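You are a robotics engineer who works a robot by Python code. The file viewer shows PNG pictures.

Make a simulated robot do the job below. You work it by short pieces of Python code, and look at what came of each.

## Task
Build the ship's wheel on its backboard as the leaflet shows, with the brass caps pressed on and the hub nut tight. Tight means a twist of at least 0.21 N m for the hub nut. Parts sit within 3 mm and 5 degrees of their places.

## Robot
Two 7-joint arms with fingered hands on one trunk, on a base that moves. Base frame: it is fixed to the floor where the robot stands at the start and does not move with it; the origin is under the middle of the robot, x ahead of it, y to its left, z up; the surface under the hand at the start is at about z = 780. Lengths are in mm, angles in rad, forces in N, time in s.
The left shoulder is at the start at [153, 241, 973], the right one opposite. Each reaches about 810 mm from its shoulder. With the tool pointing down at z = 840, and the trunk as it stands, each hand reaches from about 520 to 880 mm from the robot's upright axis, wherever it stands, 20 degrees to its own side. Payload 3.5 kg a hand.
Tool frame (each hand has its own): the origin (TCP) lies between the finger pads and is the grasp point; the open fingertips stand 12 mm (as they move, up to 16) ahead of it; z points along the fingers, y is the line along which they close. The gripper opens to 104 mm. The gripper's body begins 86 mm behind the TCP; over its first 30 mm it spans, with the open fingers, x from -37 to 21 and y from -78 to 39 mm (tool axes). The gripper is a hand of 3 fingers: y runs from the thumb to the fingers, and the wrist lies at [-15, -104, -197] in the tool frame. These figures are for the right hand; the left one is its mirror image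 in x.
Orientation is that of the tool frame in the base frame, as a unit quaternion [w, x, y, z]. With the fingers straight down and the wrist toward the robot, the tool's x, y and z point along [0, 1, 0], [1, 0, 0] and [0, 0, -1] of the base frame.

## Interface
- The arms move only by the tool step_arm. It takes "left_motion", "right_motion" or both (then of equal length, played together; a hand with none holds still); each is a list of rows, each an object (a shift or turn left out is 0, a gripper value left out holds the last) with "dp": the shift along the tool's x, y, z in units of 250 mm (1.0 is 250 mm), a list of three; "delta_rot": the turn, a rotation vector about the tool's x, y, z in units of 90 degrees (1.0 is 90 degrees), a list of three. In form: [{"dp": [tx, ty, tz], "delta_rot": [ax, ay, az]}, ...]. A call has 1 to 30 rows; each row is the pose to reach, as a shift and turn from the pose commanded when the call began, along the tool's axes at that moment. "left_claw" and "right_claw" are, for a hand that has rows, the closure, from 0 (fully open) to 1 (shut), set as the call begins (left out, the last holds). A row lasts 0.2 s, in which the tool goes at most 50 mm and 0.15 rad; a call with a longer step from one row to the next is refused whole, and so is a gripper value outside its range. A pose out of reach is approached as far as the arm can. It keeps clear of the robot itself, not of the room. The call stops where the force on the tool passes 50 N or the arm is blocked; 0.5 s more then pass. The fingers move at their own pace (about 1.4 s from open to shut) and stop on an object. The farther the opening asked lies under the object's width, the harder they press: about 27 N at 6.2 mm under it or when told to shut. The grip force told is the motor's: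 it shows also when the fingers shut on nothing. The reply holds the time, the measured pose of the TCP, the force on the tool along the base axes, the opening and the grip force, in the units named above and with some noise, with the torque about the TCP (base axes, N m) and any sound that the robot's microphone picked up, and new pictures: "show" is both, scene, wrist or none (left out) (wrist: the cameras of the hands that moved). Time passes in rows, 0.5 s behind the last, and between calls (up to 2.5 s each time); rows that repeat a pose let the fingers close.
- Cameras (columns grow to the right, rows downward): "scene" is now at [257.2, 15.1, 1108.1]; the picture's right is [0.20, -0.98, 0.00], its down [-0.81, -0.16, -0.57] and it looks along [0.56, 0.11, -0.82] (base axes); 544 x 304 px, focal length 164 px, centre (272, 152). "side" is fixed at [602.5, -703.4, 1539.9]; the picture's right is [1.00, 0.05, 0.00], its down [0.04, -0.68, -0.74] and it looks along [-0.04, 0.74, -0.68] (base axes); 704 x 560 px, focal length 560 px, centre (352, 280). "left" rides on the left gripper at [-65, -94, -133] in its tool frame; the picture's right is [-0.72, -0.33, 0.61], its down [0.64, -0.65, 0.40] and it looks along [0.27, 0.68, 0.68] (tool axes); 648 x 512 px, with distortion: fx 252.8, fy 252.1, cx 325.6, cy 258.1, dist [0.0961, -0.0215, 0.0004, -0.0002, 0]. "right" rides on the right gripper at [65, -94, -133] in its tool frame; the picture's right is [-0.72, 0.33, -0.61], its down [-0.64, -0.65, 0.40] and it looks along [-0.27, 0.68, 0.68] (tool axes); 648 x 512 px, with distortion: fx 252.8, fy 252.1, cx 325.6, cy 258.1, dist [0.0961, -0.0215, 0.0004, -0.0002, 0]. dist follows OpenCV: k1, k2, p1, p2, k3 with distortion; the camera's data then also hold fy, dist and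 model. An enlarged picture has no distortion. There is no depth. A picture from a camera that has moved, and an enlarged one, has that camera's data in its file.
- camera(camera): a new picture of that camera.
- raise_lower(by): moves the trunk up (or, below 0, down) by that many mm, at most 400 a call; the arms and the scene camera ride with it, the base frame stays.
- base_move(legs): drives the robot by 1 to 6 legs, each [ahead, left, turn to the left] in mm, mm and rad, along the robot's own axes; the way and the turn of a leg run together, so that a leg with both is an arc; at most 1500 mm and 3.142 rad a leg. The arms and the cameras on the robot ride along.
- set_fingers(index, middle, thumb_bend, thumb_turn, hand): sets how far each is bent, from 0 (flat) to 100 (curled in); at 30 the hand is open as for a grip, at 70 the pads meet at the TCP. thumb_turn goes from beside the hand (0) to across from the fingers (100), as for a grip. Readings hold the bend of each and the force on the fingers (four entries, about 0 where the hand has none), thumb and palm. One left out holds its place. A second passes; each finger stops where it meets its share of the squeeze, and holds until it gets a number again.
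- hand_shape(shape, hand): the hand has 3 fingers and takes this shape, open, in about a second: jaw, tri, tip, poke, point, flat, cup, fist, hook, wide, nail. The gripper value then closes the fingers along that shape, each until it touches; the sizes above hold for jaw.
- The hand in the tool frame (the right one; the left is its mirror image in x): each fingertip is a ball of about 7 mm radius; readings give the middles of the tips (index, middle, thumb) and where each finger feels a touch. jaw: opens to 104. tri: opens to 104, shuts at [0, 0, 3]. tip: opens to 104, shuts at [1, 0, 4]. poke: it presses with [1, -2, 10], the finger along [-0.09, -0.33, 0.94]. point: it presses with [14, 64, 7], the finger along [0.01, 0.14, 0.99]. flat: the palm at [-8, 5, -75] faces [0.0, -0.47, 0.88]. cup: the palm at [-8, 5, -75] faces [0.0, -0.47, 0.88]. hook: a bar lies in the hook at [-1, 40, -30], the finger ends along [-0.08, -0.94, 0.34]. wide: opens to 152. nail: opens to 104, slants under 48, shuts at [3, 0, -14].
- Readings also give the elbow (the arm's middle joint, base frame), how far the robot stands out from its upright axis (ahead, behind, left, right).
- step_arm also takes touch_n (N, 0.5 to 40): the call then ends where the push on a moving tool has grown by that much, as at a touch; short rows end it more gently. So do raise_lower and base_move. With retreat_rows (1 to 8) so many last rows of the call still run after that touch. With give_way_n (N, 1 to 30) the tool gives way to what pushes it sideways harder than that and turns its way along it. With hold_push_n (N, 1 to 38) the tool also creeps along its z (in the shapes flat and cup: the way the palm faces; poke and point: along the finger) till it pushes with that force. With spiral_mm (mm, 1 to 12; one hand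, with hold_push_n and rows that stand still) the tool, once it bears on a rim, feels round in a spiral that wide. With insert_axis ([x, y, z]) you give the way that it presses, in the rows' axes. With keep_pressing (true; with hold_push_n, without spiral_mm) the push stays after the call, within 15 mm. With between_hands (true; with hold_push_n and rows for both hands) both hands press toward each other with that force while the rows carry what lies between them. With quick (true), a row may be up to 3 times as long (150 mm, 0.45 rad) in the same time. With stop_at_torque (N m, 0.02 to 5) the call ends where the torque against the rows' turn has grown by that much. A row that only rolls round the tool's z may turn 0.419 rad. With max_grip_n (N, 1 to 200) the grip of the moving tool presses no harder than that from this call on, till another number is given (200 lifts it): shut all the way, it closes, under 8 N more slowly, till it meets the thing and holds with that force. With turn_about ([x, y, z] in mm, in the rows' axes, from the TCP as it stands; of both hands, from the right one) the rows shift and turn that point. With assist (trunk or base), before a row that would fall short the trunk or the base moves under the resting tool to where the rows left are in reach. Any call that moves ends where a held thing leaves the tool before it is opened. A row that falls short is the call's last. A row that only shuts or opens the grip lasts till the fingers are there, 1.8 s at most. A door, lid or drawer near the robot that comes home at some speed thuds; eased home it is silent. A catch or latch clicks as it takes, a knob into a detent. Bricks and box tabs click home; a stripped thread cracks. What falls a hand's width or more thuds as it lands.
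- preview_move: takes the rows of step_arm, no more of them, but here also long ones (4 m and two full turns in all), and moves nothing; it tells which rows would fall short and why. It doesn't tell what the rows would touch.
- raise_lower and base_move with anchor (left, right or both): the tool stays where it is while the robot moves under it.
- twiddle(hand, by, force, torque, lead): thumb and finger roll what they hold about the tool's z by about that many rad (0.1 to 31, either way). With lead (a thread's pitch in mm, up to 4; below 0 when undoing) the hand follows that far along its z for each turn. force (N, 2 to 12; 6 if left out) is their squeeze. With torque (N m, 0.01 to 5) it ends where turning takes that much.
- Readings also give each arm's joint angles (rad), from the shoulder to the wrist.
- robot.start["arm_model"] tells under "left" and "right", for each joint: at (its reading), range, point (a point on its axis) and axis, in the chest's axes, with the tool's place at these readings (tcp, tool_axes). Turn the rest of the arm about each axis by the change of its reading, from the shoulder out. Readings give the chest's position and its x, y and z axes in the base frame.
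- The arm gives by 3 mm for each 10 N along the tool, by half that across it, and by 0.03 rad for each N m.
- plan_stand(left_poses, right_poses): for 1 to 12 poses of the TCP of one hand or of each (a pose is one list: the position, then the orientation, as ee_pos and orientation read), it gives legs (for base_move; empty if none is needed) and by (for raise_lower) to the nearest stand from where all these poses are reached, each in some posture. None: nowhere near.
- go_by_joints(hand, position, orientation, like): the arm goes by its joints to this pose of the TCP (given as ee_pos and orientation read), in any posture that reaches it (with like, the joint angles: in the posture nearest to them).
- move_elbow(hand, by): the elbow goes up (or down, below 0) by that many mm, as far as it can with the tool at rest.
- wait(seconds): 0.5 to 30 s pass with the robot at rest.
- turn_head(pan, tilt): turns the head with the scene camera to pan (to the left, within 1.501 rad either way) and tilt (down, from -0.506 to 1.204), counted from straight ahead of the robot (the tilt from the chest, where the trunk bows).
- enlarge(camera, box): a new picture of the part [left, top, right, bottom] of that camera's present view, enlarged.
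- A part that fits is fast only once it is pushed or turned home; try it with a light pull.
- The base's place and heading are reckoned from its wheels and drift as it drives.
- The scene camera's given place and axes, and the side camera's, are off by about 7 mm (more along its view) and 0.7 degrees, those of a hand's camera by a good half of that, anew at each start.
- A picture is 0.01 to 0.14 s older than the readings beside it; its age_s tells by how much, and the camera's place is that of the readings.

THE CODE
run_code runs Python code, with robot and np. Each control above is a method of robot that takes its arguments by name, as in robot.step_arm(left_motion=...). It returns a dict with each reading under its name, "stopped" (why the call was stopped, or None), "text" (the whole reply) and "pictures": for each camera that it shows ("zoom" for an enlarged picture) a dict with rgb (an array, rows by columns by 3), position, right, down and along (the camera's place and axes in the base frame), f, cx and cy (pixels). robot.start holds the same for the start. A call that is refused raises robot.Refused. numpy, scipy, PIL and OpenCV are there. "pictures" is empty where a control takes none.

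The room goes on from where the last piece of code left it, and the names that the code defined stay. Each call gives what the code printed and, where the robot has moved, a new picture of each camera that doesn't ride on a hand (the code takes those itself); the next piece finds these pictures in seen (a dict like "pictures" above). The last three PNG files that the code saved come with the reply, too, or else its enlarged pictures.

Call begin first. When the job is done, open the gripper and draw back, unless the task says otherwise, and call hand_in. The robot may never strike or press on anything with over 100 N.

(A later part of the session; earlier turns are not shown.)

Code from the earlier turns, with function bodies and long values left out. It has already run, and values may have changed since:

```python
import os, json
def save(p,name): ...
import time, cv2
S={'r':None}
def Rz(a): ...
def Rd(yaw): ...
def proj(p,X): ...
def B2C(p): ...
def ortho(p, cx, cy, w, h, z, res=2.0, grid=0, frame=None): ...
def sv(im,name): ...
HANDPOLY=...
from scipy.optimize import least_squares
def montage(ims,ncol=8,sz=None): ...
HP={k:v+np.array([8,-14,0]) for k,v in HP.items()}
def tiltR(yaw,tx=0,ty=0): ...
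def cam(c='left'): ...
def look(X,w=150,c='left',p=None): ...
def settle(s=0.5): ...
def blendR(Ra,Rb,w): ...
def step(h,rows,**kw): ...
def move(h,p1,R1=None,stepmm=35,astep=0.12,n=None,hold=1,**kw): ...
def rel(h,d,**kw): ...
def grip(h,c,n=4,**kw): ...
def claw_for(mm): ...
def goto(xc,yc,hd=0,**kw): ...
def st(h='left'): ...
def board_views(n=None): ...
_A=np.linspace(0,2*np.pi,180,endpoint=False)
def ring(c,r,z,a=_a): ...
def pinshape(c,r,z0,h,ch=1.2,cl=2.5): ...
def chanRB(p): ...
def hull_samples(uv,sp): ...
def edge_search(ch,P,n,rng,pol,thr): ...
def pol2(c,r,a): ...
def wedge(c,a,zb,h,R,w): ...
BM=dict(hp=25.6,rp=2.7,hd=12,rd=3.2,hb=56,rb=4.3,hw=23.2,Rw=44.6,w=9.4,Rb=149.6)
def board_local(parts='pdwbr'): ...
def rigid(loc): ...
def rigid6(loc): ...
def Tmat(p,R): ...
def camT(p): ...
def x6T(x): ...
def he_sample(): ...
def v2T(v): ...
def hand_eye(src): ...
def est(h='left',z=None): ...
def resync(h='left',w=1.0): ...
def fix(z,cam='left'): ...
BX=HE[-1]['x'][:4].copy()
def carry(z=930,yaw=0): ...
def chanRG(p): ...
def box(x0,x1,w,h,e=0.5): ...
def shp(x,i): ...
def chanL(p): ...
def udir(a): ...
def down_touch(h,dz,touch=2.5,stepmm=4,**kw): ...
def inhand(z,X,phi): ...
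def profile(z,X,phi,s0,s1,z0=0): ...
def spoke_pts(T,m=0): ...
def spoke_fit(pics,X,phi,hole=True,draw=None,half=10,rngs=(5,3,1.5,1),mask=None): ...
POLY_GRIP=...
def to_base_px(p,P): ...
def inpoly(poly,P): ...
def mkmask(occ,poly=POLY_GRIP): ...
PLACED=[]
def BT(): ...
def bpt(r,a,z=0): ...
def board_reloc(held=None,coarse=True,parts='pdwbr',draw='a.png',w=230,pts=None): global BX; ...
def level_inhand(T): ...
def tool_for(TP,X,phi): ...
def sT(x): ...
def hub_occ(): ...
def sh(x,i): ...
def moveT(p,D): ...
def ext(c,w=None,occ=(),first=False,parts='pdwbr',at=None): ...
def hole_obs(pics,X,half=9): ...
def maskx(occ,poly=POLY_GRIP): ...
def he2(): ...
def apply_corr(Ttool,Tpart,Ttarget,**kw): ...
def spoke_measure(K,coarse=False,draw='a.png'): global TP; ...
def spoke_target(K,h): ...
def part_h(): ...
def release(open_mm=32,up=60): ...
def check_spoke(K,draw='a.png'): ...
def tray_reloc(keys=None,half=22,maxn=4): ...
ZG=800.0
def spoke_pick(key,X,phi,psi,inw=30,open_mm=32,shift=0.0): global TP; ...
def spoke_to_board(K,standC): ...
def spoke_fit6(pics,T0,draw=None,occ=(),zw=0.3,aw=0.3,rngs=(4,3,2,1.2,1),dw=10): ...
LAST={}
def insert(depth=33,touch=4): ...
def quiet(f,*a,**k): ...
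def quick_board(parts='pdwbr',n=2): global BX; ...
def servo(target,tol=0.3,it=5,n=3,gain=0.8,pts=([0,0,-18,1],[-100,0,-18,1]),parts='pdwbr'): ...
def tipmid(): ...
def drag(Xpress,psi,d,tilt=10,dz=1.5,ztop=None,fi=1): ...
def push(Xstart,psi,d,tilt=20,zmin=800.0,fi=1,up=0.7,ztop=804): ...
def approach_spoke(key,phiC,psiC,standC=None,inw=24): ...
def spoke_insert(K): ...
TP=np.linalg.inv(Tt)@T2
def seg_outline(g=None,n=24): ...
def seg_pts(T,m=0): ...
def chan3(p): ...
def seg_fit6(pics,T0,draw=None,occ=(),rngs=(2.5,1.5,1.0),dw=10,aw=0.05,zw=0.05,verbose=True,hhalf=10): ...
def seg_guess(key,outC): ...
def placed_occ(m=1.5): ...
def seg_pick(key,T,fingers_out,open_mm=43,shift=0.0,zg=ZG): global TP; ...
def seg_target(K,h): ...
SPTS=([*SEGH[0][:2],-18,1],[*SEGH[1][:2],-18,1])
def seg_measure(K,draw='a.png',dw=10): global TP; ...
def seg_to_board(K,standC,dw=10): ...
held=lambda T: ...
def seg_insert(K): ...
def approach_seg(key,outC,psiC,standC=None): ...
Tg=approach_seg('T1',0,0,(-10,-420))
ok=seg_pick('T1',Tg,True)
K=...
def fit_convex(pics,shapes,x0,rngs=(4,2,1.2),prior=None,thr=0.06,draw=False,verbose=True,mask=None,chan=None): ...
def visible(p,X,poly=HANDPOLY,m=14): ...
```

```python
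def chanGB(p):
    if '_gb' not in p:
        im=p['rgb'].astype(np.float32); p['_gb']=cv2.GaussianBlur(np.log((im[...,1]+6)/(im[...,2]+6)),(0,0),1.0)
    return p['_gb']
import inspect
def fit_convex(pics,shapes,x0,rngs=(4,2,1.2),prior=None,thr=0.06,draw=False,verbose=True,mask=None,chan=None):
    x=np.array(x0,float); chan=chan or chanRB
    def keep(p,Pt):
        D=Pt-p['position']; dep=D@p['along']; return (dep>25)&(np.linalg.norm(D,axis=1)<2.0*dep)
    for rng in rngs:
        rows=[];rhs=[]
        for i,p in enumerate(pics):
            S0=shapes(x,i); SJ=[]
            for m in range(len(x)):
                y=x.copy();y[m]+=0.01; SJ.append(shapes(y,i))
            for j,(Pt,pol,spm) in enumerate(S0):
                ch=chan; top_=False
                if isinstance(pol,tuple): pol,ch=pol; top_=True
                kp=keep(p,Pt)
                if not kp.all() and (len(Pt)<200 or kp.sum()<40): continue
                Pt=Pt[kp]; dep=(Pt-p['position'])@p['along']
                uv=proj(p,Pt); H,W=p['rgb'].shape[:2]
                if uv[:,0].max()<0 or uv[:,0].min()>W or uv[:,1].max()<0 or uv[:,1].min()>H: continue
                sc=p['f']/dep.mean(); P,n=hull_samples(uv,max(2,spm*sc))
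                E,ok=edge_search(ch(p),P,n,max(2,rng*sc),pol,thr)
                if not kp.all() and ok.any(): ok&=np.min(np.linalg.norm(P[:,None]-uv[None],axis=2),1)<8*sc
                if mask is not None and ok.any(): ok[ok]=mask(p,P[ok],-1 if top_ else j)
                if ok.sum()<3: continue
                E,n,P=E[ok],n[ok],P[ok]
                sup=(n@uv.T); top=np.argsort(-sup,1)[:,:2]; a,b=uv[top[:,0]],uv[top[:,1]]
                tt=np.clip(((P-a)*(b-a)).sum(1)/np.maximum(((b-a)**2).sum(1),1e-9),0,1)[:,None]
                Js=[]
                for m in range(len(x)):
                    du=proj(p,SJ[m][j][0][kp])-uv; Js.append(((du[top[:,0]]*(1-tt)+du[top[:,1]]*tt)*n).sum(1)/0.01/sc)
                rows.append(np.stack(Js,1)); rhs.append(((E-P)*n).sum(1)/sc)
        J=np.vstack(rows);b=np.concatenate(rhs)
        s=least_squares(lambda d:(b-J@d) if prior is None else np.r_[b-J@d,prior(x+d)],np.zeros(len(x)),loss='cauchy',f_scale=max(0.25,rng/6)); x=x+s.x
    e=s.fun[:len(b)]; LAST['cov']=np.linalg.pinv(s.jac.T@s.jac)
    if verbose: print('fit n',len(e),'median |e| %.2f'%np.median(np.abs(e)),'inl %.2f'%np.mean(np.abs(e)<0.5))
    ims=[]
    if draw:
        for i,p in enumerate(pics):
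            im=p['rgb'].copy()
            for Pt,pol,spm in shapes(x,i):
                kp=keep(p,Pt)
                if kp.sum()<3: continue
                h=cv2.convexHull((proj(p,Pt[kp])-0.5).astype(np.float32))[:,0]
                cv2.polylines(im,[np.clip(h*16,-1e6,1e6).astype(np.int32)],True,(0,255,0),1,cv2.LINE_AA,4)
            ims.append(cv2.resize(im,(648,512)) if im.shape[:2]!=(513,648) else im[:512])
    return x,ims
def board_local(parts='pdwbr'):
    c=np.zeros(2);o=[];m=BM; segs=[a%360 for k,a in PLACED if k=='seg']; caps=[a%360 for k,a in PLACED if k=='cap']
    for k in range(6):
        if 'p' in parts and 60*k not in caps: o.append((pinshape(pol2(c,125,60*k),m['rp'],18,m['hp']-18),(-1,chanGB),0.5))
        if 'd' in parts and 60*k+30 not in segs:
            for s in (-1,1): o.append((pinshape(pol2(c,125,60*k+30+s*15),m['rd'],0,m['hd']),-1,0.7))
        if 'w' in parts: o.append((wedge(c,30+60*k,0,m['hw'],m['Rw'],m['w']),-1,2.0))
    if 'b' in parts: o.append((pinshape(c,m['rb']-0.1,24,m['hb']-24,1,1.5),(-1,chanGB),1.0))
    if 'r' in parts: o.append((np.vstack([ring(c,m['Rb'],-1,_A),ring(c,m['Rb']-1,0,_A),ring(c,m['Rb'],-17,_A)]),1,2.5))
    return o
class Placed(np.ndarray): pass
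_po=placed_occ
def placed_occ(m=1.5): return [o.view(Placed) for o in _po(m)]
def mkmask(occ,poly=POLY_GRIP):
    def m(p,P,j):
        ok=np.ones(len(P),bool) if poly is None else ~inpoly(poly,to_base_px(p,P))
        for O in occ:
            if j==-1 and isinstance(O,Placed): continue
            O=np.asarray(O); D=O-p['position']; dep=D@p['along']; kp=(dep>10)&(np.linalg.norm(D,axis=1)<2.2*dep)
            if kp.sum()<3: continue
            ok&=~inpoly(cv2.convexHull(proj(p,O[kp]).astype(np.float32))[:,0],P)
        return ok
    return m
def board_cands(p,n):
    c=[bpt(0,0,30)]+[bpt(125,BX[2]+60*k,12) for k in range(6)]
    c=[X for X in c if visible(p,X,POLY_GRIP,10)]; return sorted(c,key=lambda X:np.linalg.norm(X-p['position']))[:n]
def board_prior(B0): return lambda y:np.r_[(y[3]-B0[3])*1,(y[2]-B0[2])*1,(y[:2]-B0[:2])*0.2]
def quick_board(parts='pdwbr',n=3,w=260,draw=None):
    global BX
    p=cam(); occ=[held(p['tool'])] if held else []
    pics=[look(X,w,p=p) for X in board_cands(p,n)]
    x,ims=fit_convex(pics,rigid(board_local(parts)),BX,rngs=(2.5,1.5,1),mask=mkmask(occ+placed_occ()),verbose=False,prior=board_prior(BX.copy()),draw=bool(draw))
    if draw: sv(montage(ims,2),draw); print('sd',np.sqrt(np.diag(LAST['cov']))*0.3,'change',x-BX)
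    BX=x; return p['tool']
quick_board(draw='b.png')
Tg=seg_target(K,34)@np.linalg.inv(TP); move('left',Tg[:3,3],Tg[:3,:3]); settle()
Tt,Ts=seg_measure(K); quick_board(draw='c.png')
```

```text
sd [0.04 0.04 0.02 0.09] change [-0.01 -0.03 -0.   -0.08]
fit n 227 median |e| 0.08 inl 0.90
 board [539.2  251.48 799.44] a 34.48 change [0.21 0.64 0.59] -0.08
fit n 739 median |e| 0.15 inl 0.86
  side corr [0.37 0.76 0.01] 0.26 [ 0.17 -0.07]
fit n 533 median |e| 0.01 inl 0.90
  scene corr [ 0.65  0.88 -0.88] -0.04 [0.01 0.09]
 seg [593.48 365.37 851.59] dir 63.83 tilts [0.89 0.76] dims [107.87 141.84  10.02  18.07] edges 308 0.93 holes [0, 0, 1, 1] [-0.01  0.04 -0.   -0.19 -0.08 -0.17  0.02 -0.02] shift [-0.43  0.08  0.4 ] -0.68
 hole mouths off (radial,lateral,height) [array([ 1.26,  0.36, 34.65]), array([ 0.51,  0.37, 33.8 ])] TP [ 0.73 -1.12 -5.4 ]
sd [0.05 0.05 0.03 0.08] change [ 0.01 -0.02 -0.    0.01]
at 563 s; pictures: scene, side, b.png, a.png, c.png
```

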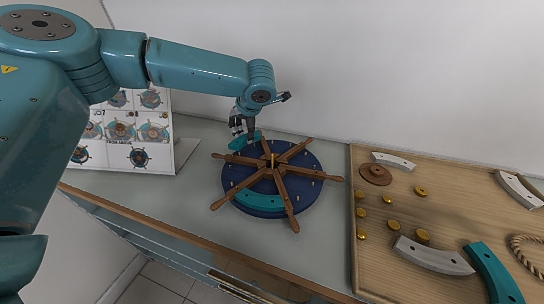

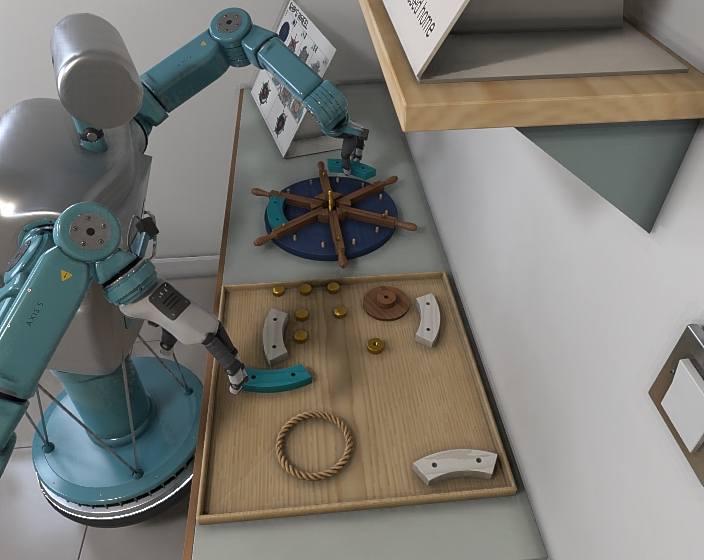

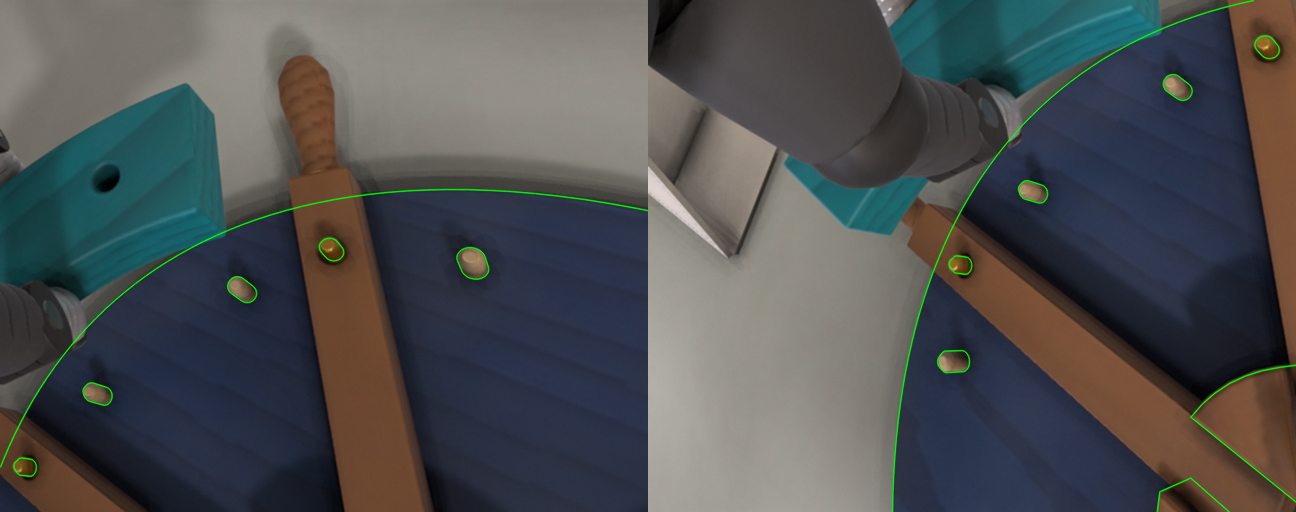

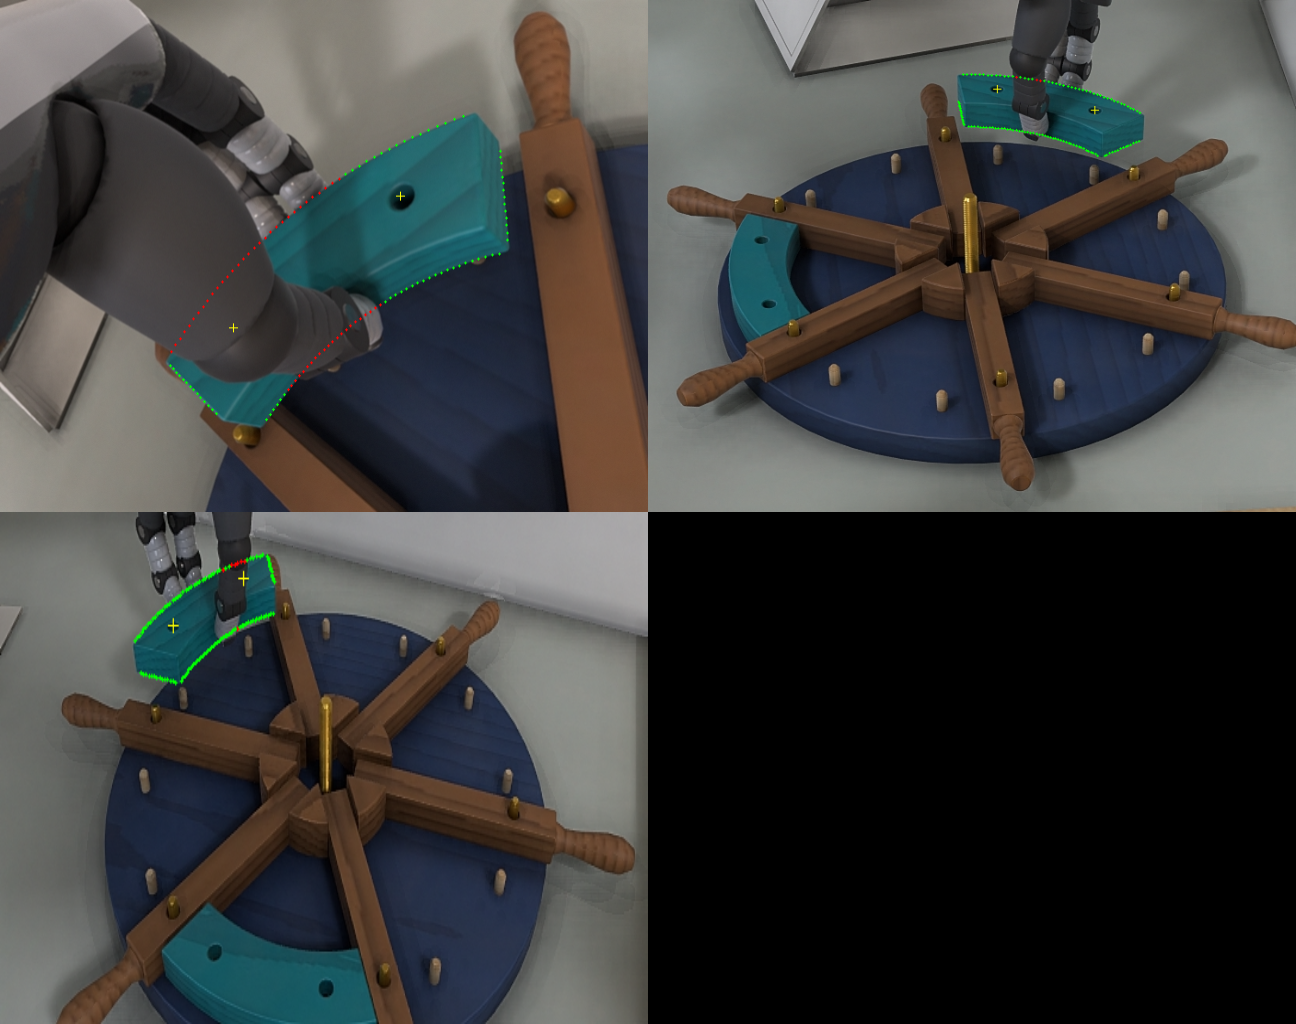

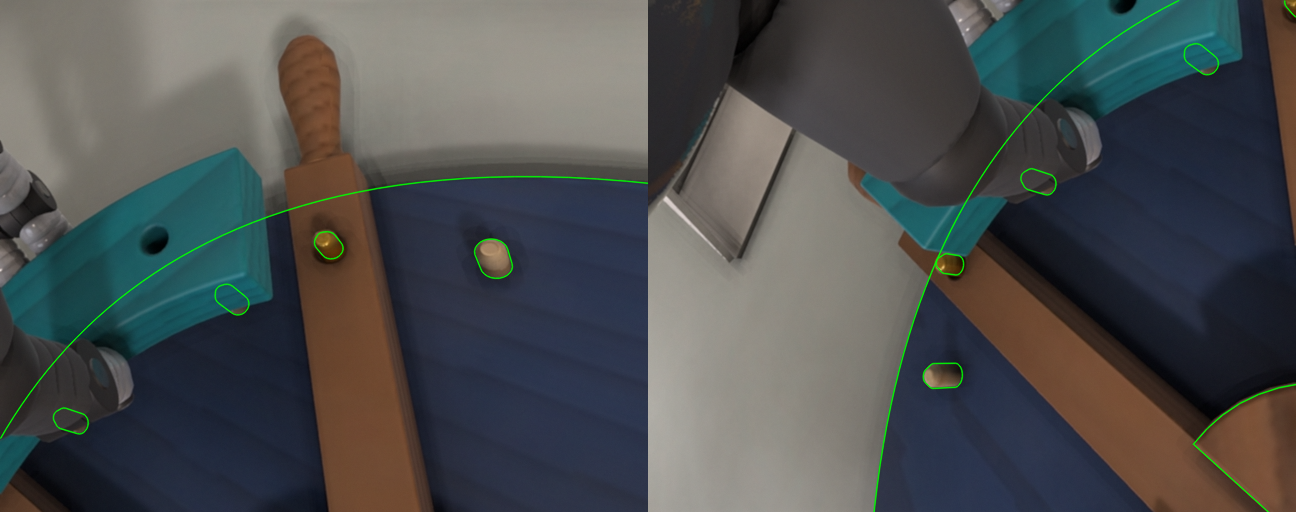

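```python
ok=seg_insert(K); print(ok)
if ok:
    os.replace('a.png','c.png')
    Tg=approach_seg('T3',-90,-90,(-110,-370))
```

```text
err [ 1.29  0.38 12.62  0.53  0.39 11.77]
  err [-0.23 -0.    3.16 -0.43 -0.    3.1 ]
  err [0.43 0.69 0.55 0.22 0.69 0.49]
  err [-0.22  0.07  1.75  0.79  0.07  1.9 ]
  err [-0.61 -0.65  0.71 -0.2  -0.65  0.87]
  err [ 0.12 -0.   -0.48  0.6  -0.   -0.42]
  err [ 0.38 -0.01  0.28  0.27 -0.01  0.42]
  err [ 0.47 -0.05  0.39  0.38 -0.05  0.48]
  err [ 0.51 -0.08  0.42  0.42 -0.08  0.52]
  err [-0.31 -0.22  0.03 -0.45 -0.22 -0.26]
fit n 227 median |e| 0.10 inl 0.86
 board [538.84 251.69 798.52] a 34.57 change [-0.42  0.77 -0.31] 0.07
fit n 649 median |e| 0.17 inl 0.83
  side corr [-0.35  0.63  0.29] 0.05 [ 0.   -0.01]
fit n 487 median |e| 0.01 inl 0.89
  scene corr [-0.3   0.56  0.34] 0.02 [-0.01  0.01]
 seg [592.61 363.93 824.11] dir 64.44 tilts [-0.1  -0.27] dims [107.87 141.84   9.99  18.08] edges 267 0.91 holes [0, 0, 1, 1] [-0.08  0.01  0.03 -0.06  0.02 -0.12 -0.05 -0.08] shift [ 0.05  0.04 -0.19] 0.01
 hole mouths off (radial,lateral,height) [array([-0.45, -0.43,  7.44]), array([-0.59, -0.43,  7.74])] TP [ 0.23 -1.15 -5.01]
left C [592.95 365.19 819.4 ] yaw 63.7 z-axis [ 0.01  0.02 -1.  ] F [ 0.34 -1.06 -0.8 ] T [0.0, -0.01, -0.04] open 27.3 grip 16.7 ff [9.7, 5.0, 0.0, 0.1, 15.1, 0.1] q [2.389, 0.548, -2.119, 1.691, 1.37, -1.611, 2.175]
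STOPPED: stopped in row 6 (left hand): the force on the tool changed by as much as was asked; the commanded pose now lies on the row's line, as far along as the tool got
left C [592.83 364.4  810.8 ] yaw 63.7 z-axis [ 0.01  0.01 -1.  ] F [ 0.15 -0.33  0.5 ] T [-0.03, 0.03, -0.01] open 27.5 grip 16.5 ff [10.5, 5.2, 0.0, 0.1, 16.0, 0.0] q [2.372, 0.55, -2.121, 1.695, 1.356, -1.602, 2.183]
bottom above board -0.763110470050151
True
stand C [-117.   -380.58] -0.15
left C [ 421.22 -212.04  875.7 ] yaw -89.9 z-axis [-0. -0. -1.] F [-0.22  0.54  0.3 ] T [-0.02, -0.02, 0.0] open 43.0 grip 0.1 ff [0.0, 0.0, 0.0, 0.0, 0.0, 0.0] q [2.145, 0.895, -1.604, 1.745, 2.171, -1.197, -0.773]
  W3b [-4.53 -1.2 ] 3.74 0.8 0.03
  T3b [-4.55 -0.77] 3.73 0.64 0.06
reloc [-4.54 -0.99  0.  ] turn -0.09 res 0.19
 seg [ 415.58 -216.34  803.5 ] dir -89.81 tilts [ 0. -0.] dims [107.86 141.85   9.97  18.1 ] edges 102 0.93 holes [1] [ 0.11 -0.  ] shift [-0.55  0.27  0.  ] -0.05
at 593 s; pictures: scene, side, c.png, a.png, b.png
```

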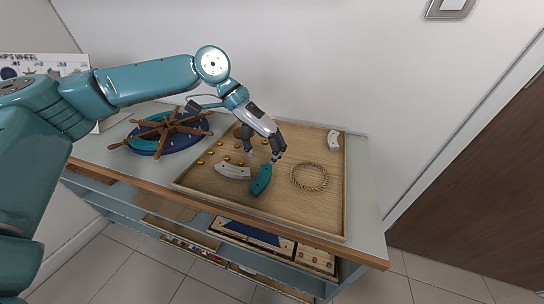

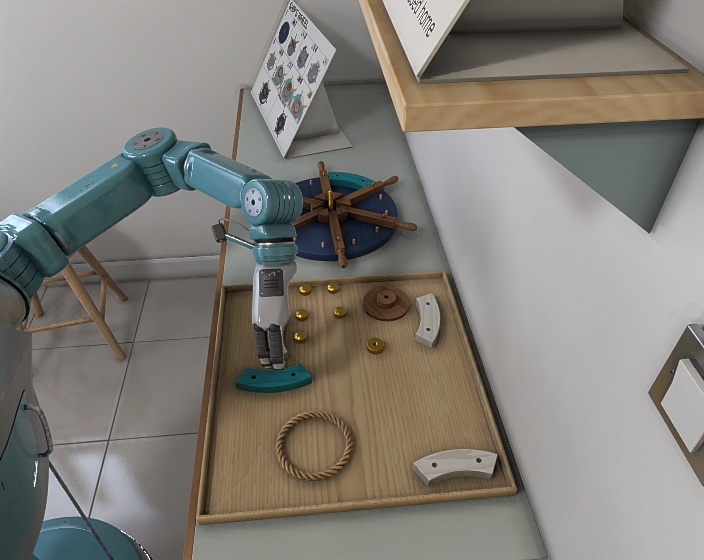

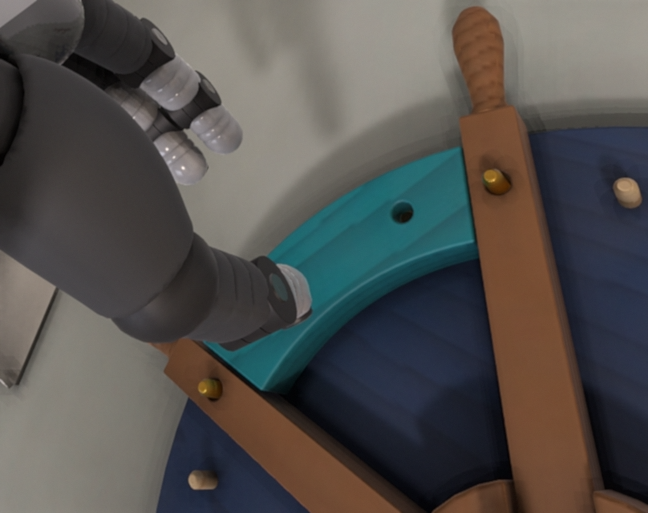

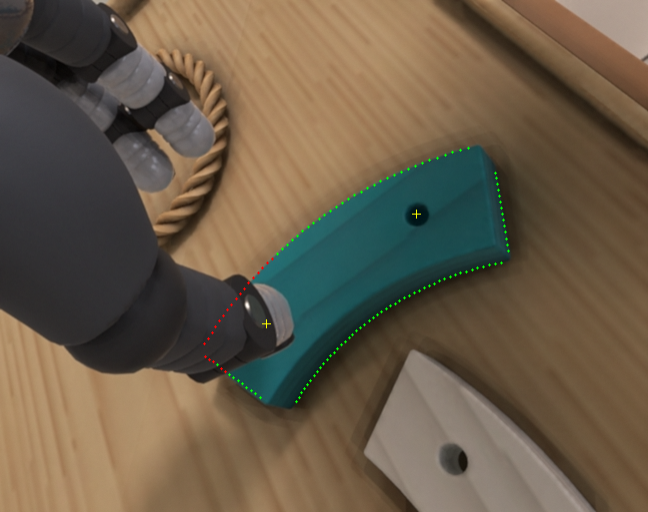

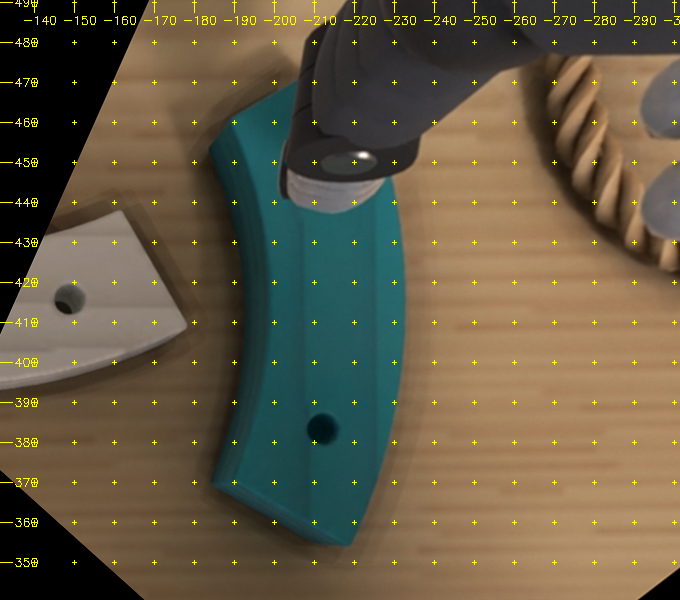

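```python
def seg_pick(key,T,fingers_out,open_mm=43,shift=0.0,zg=ZG,along=0.0):
    global TP
    da=np.degrees(along/125); Tq=T@Tmat(125*udir(da)-[125,0,0],Rz(da))
    a=np.degrees(np.arctan2(Tq[1,0],Tq[0,0])); R=Rd(a if fingers_out else a+180)
    G=Tq[:3,3]+R[:,1]*(0.7+shift); G[2]=822
    if abs(S['r']['left_opening']-open_mm)>2: grip('left',claw_for(open_mm),n=4)
    move('left',G,R,hold=2)
    r=down_touch('left',822-zg,touch=2.5); st()
    if r['stopped'] and est()[0][2]>zg+2: print('touched early',r.get('left_touch')); return False
    Tt=Tmat(*est())
    grip('left',1.0,n=4,max_grip_n=16); settle(); st(); print(S['r']['left_fingertips'],S['r'].get('left_touch'))
    Tq_=np.linalg.inv(Tt)@Tq; TP=np.linalg.inv(Tt)@T; TP[1,3]+=-1.0-Tq_[1,3]; TP[2,3]=-5.0; print('TP',TP[:3,3])
    rel('left',[0,0,24],stepmm=8,hold=0); rel('left',[0,0,60]); st(); HP.pop(key+'a',None); HP.pop(key+'b',None)
    return True
ok=seg_pick('T3',Tg,True,open_mm=42,shift=1.0,along=10)
if ok:
    K=-90; Tt,Ts=seg_to_board(K,(-10,-30))
```

```text
left C [ 425.26 -214.08  801.  ] yaw -85.2 z-axis [ 0.  0. -1.] F [ 0.53 -0.49  0.1 ] T [0.0, 0.0, 0.02] open 43.0 grip 0.0 ff [0.0, 0.0, 0.0, 0.0, 0.0, 0.1] q [2.019, 0.918, -1.677, 1.805, 2.033, -1.012, -0.735]
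left C [ 425.2  -215.08  800.5 ] yaw -85.2 z-axis [ 0. -0. -1.] F [-0.4  -0.65  0.9 ] T [0.01, -0.02, 0.02] open 28.8 grip 16.1 ff [10.5, 5.5, 0.1, 0.1, 15.8, 0.0] q [2.018, 0.918, -1.677, 1.805, 2.032, -1.009, -0.735]
[[-5.6, 22.3, 4.0], [11.4, 21.8, 4.4], [-0.3, -22.0, 3.4]] [[-5.7, 18.3, 3.4], [10.8, 18.8, 4.4], [0.0, -17.4, 3.4]]
TP [-9.94 -1.4  -5.  ]
left C [ 426.91 -213.83  884.1 ] yaw -85.2 z-axis [ 0.  0. -1.] F [-0.31 -0.05 -0.5 ] T [0.01, -0.02, 0.01] open 28.8 grip 16.2 ff [10.4, 5.4, 0.0, 0.0, 15.7, 0.0] q [2.173, 0.897, -1.607, 1.758, 2.14, -1.171, -0.677]
stand C [-10.23 -20.98] 0.08
left C [619.19 151.66 891.8 ] yaw -50.6 z-axis [ 0.  0. -1.] F [ 0.27 -0.24  0.6 ] T [0.0, 0.01, 0.01] open 28.3 grip 16.5 ff [9.7, 6.5, 0.0, 0.0, 16.0, 0.0] q [2.215, 0.815, -1.681, 1.625, 1.829, -1.018, -0.093]
elbow C [ 349.84  417.19 1056.5 ]
 coarse shift [-3.49 -1.91  0.2 ] -0.13
fit n 397 median |e| 0.10 inl 0.97
 board [535.25 249.97 799.51] a 34.46 change [-0.11  0.19  0.79] 0.02
fit n 212 median |e| 0.07 inl 0.97
 board [534.8  249.9  798.74] a 34.43 change [-0.44 -0.07 -0.76] -0.03
fit n 529 median |e| 0.17 inl 0.81
  side corr [-4.21 -0.24 -0.83] -0.07 [-0.06  0.01]
fit n 427 median |e| 0.02 inl 0.84
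  scene corr [1.07 0.25 0.72] -0.02 [-0.03 -0.11]
 seg [606.12 142.71 850.71] dir -56.38 tilts [0.8  1.16] dims [107.87 141.82  10.    18.08] edges 253 0.91 holes [0, 1, 1, 1] [-0.01 -0.05 -0.01 -0.05 -0.13  0.22 -0.16 -0.17] shift [ 0.58 -1.36 -0.72] -0.57
 hole mouths off (radial,lateral,height) [array([ 3.95, -1.36, 34.69]), array([ 3.01, -1.34, 33.38])] TP [-10.34   0.03  -4.28]
at 608 s; pictures: scene, side, a.png
```

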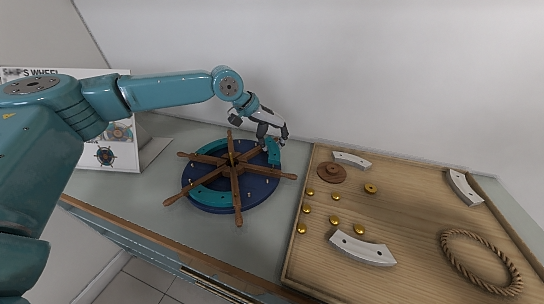

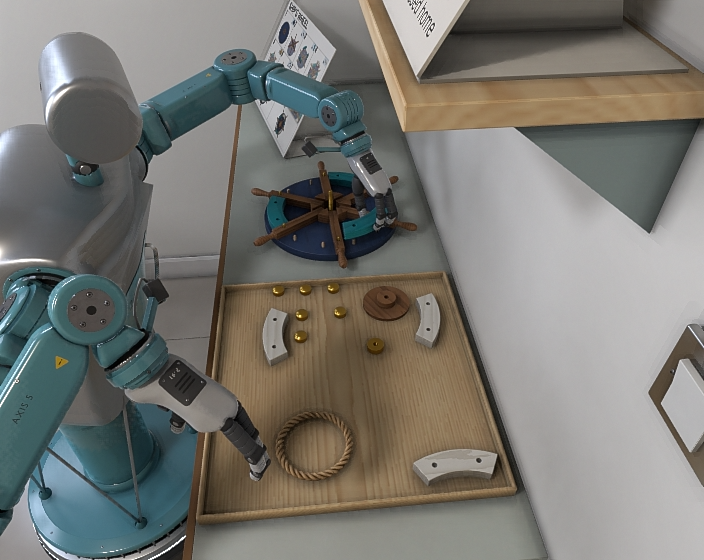

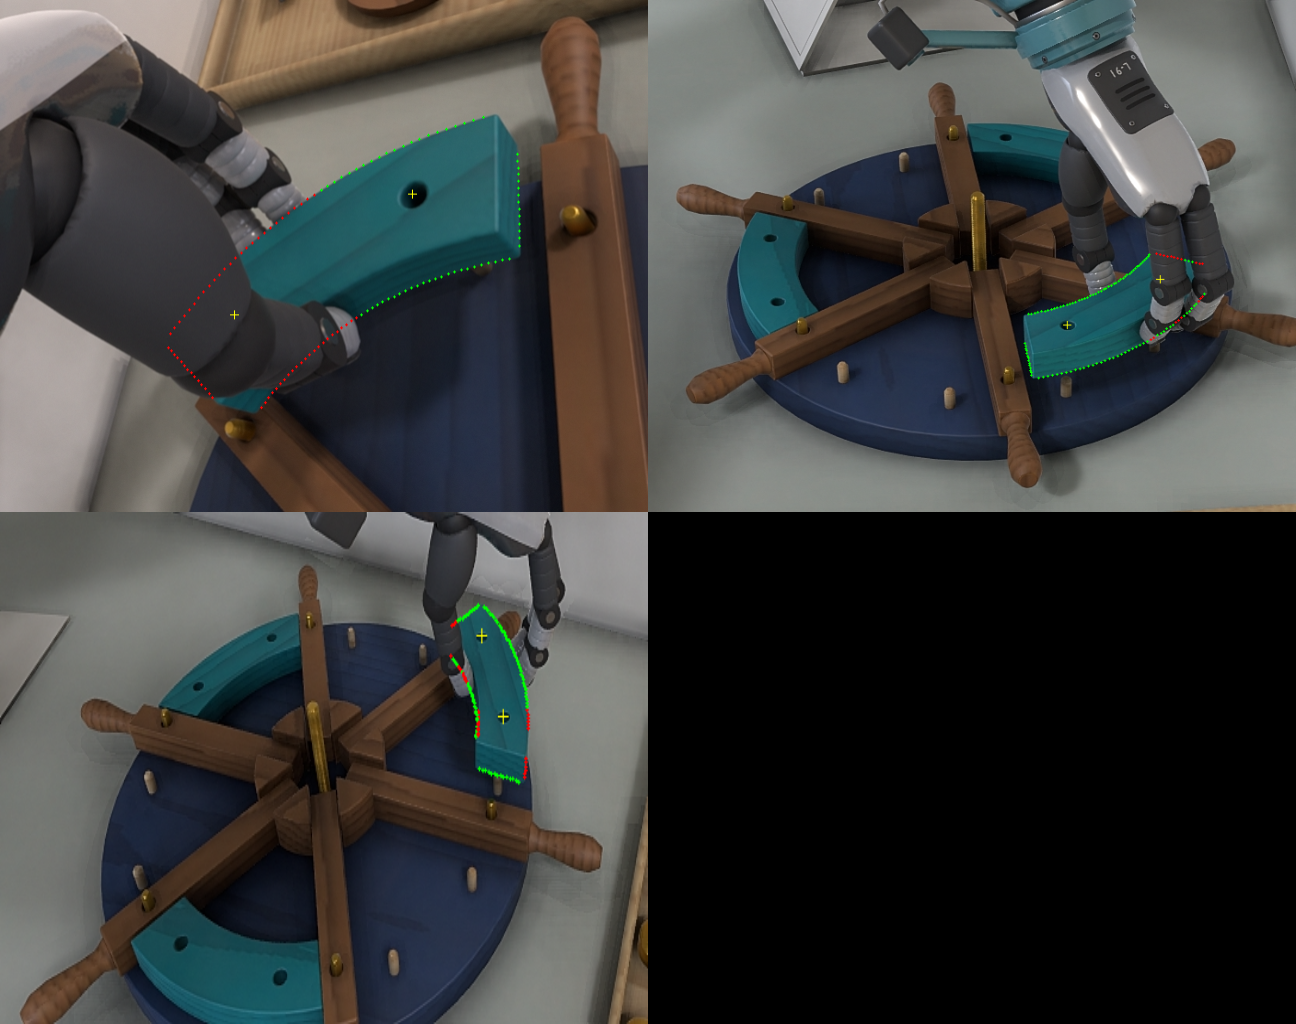

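```python
ok=seg_insert(K); print(ok)
if ok:
    os.replace('a.png','c.png')
    Tg=approach_seg('W1',-10,-10,(5,-290))
```

```text
err [ 3.92 -1.33 12.74  2.98 -1.31 11.42]
  err [0.19 0.62 2.93 0.24 0.62 2.63]
  err [ 0.31 -0.27  0.62  0.19 -0.27  0.88]
  err [ 0.78 -0.4   1.31  0.62 -0.39  1.57]
  err [ 1.42 -0.36 -0.09  1.18 -0.36 -0.23]
  err [-0.41  0.1   0.5  -0.58  0.1   0.58]
  err [-0.85  0.15  0.93 -0.42  0.15  0.93]
  err [ 0.31 -0.01 -0.53  0.23 -0.01 -0.51]
  err [ 0.39 -0.36  0.94  0.24 -0.36  0.89]
fit n 112 median |e| 0.10 inl 0.93
 board [534.75 249.42 798.87] a 34.7 change [-0.19 -0.21  0.77] 0.12
fit n 512 median |e| 0.18 inl 0.78
  side corr [ 0.13 -0.54  0.69] 0.19 [0.   0.04]
fit n 406 median |e| 0.33 inl 0.83
  scene corr [ 0.11 -0.15  0.34] 0.18 [ 0.01 -0.01]
 seg [605.82 146.36 825.88] dir -54.76 tilts [ 0.22 -0.47] dims [107.86 141.83  10.    18.08] edges 247 0.83 holes [0, 1, 1, 1] [-0.1  -0.25  0.09 -0.06 -0.09  0.15 -0.09 -0.37] shift [0.11 0.27 0.39] 0.79
 hole mouths off (radial,lateral,height) [array([-0.18, -0.44,  8.76]), array([ 0.43, -0.44,  9.29])] TP [-10.16   0.15  -4.04]
left C [613.66 153.22 821.2 ] yaw -50.3 z-axis [-0.01 -0.02 -1.  ] F [-0.67 -0.4  -0.2 ] T [-0.02, 0.04, -0.03] open 28.1 grip 15.7 ff [10.7, 5.3, 0.0, 0.0, 16.0, 0.0] q [2.079, 0.855, -1.73, 1.684, 1.742, -0.867, -0.086]
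STOPPED: stopped in row 7 (left hand): the force on the tool changed by as much as was asked; the commanded pose now lies on the row's line, as far along as the tool got
left C [612.95 153.84 810.3 ] yaw -50.3 z-axis [-0.01 -0.02 -1.  ] F [-0.98  0.86  1.8 ] T [0.02, 0.01, 0.01] open 28.0 grip 16.0 ff [10.5, 5.2, 0.0, 0.0, 16.7, 0.0] q [2.059, 0.855, -1.731, 1.686, 1.728, -0.853, -0.084]
bottom above board -1.2017072163154126
True
stand C [   6.24 -291.08] 0.31
left C [ 699.6  -100.92  874.4 ] yaw -9.9 z-axis [ 0.  0. -1.] F [ 0.36 -0.26  0.1 ] T [-0.01, 0.03, 0.03] open 44.1 grip 0.1 ff [0.1, 0.0, 0.0, 0.1, 0.1, 0.1] q [2.218, 0.672, -1.778, 1.527, 1.374, -1.065, 0.763]
  W1b [-1.19  4.85] 3.78 0.72 0.05
reloc [-1.19  4.85  0.  ] turn 0.0 res 0.0
 seg [699.31 -96.91 803.5 ] dir -10.05 tilts [-0. -0.] dims [107.85 141.87   9.98  18.1 ] edges 102 0.86 holes [1] [ 0.02 -0.16] shift [-0.04 -0.43  0.  ] -0.24
at 632 s; pictures: scene, side, c.png, a.png, b.png
```

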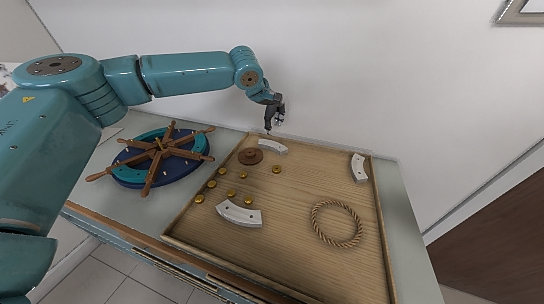

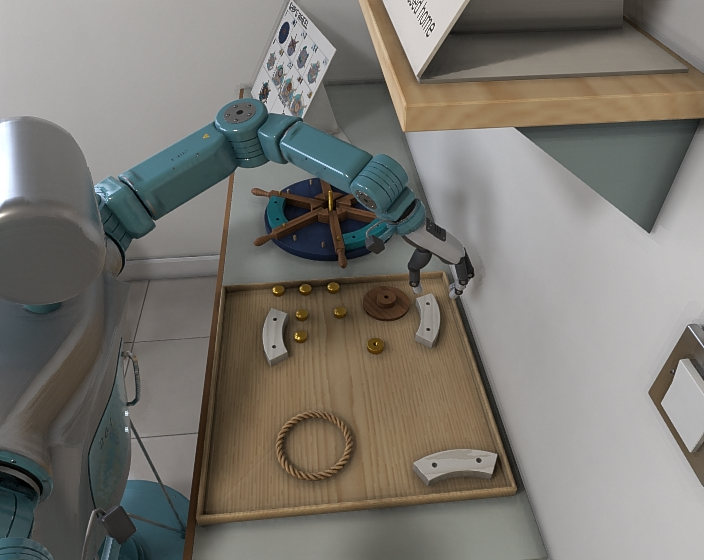

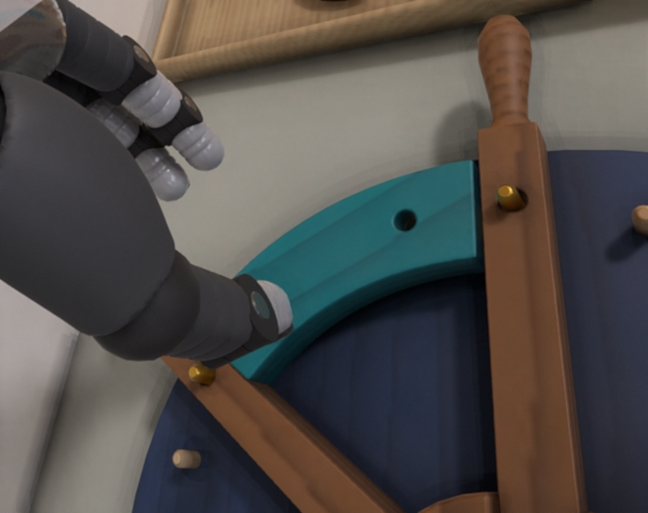

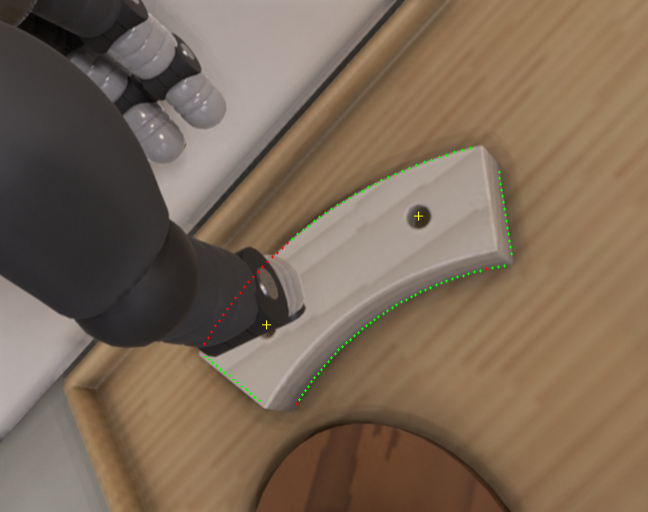

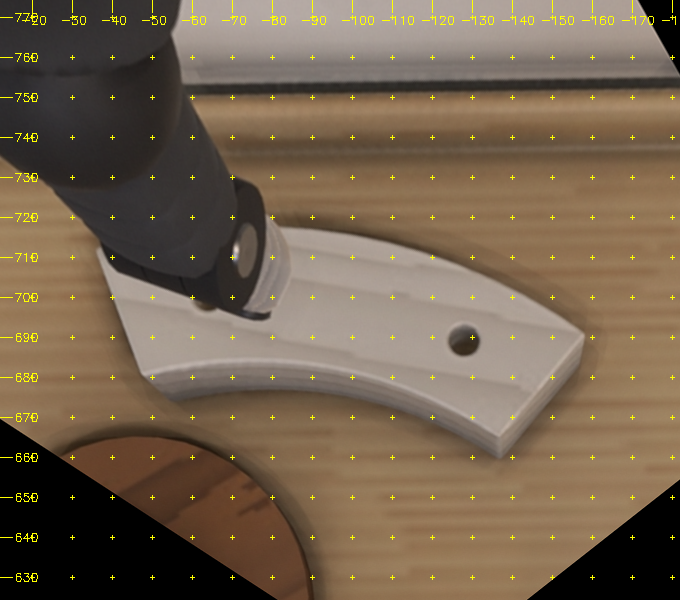

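```python
ok=seg_pick('W1',Tg,True,open_mm=42,shift=-1.0)
if ok:
    K=-30; Tt,Ts=seg_to_board(K,(0,70))
```

```text
left C [699.25 -96.61 800.  ] yaw -9.9 z-axis [-0.  0. -1.] F [ 0.13  0.18 -0.2 ] T [-0.01, 0.0, 0.03] open 41.6 grip 0.1 ff [0.0, 0.0, 0.0, 0.1, 0.0, 0.0] q [2.138, 0.693, -1.862, 1.583, 1.25, -0.942, 0.864]
left C [699.35 -96.63 800.2 ] yaw -9.9 z-axis [ 0.  0. -1.] F [ 0.29 -0.75 -0.4 ] T [0.02, 0.04, -0.01] open 30.8 grip 16.2 ff [9.7, 4.2, 0.0, 0.0, 13.9, 0.1] q [2.138, 0.693, -1.862, 1.583, 1.25, -0.942, 0.864]
[[-6.7, 20.3, 3.9], [10.9, 20.8, 3.7], [0.2, -22.0, 2.8]] [[-5.5, 15.9, 4.1], [11.5, 16.0, 2.8], [-0.6, -16.7, 3.2]]
TP [ 0.33 -1.   -5.  ]
left C [699.05 -97.29 883.  ] yaw -9.9 z-axis [-0.  0. -1.] F [ 1.08 -0.88 -1.2 ] T [-0.01, 0.04, -0.02] open 29.2 grip 16.3 ff [9.2, 5.2, 0.0, 0.0, 14.3, 0.0] q [2.25, 0.679, -1.777, 1.529, 1.401, -1.084, 0.749]
stand C [-1.4  81.17] 0.42
OFF by [ 3.55  1.88 -2.87] 0.3 deg
.936, 1.203]
right_elbow: [208.4, -433.1, 996.2]
left joints allow a turn about the tool's z of: [1.92, -1.745]
trunk travel left (down, up): [-100.0, 654.0]
robot x, y, heading: [-9.3, 83.2, 0.164]
stands out: [723.0, 240.0, 469.0, 609.0]
chest position: [110.6, 100.0, 1005.0]
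chest axes: [[0.9271, 0.1537, -0.3419], [-0.1635, 0.9865, 0.0001], [0.3373, 0.0558, 0.9397]]
head pan, tilt: [0.353, 0.7]
left C [662.28 260.04 891.5 ] yaw 5.0 z-axis [ 0.  0. -1.] F [ 0.17 -0.23 -0.6 ] T [0.01, -0.01, 0.0] open 29.1 grip 15.8 ff [9.3, 5.6, 0.0, 0.1, 14.9, 0.0] q [2.328, 0.637, -1.843, 1.682, 1.299, -1.232, 1.189]
elbow C [ 380.33  485.33 1094.2 ]
 coarse shift [2.39 8.26 5.22] -1.39
fit n 260 median |e| 0.08 inl 0.90
 board [537.67 255.09 799.34] a 34.6 change [ 0.53 -2.6  -4.76] 1.29
fit n 60 median |e| 0.15 inl 0.83
 board [537.72 254.63 797.31] a 34.99 change [ 0.05 -0.46 -2.03] 0.38
fit n 540 median |e| 0.16 inl 0.79
  side corr [ 2.92  5.16 -1.53] 0.28 [ 0.03 -0.02]
fit n 403 median |e| 0.02 inl 0.86
  scene corr [-0.78 -0.97 -2.06] 0.16 [0.04 0.  ]
 seg [661.14 264.8  853.09] dir 5.39 tilts [0.55 0.41] dims [107.85 141.84   9.99  18.1 ] edges 229 0.79 holes [0, 1, 1, 1] [-0.03  0.12  0.1  -0.01 -0.05  0.16 -0.14 -0.27] shift [ 1.2  -0.96 -0.32] 0.93
 hole mouths off (radial,lateral,height) [array([-1.56, -0.5 , 38.05]), array([-1.11, -0.5 , 37.59])] TP [-0.72  0.12 -4.68]
at 648 s; pictures: scene, side, a.png
```

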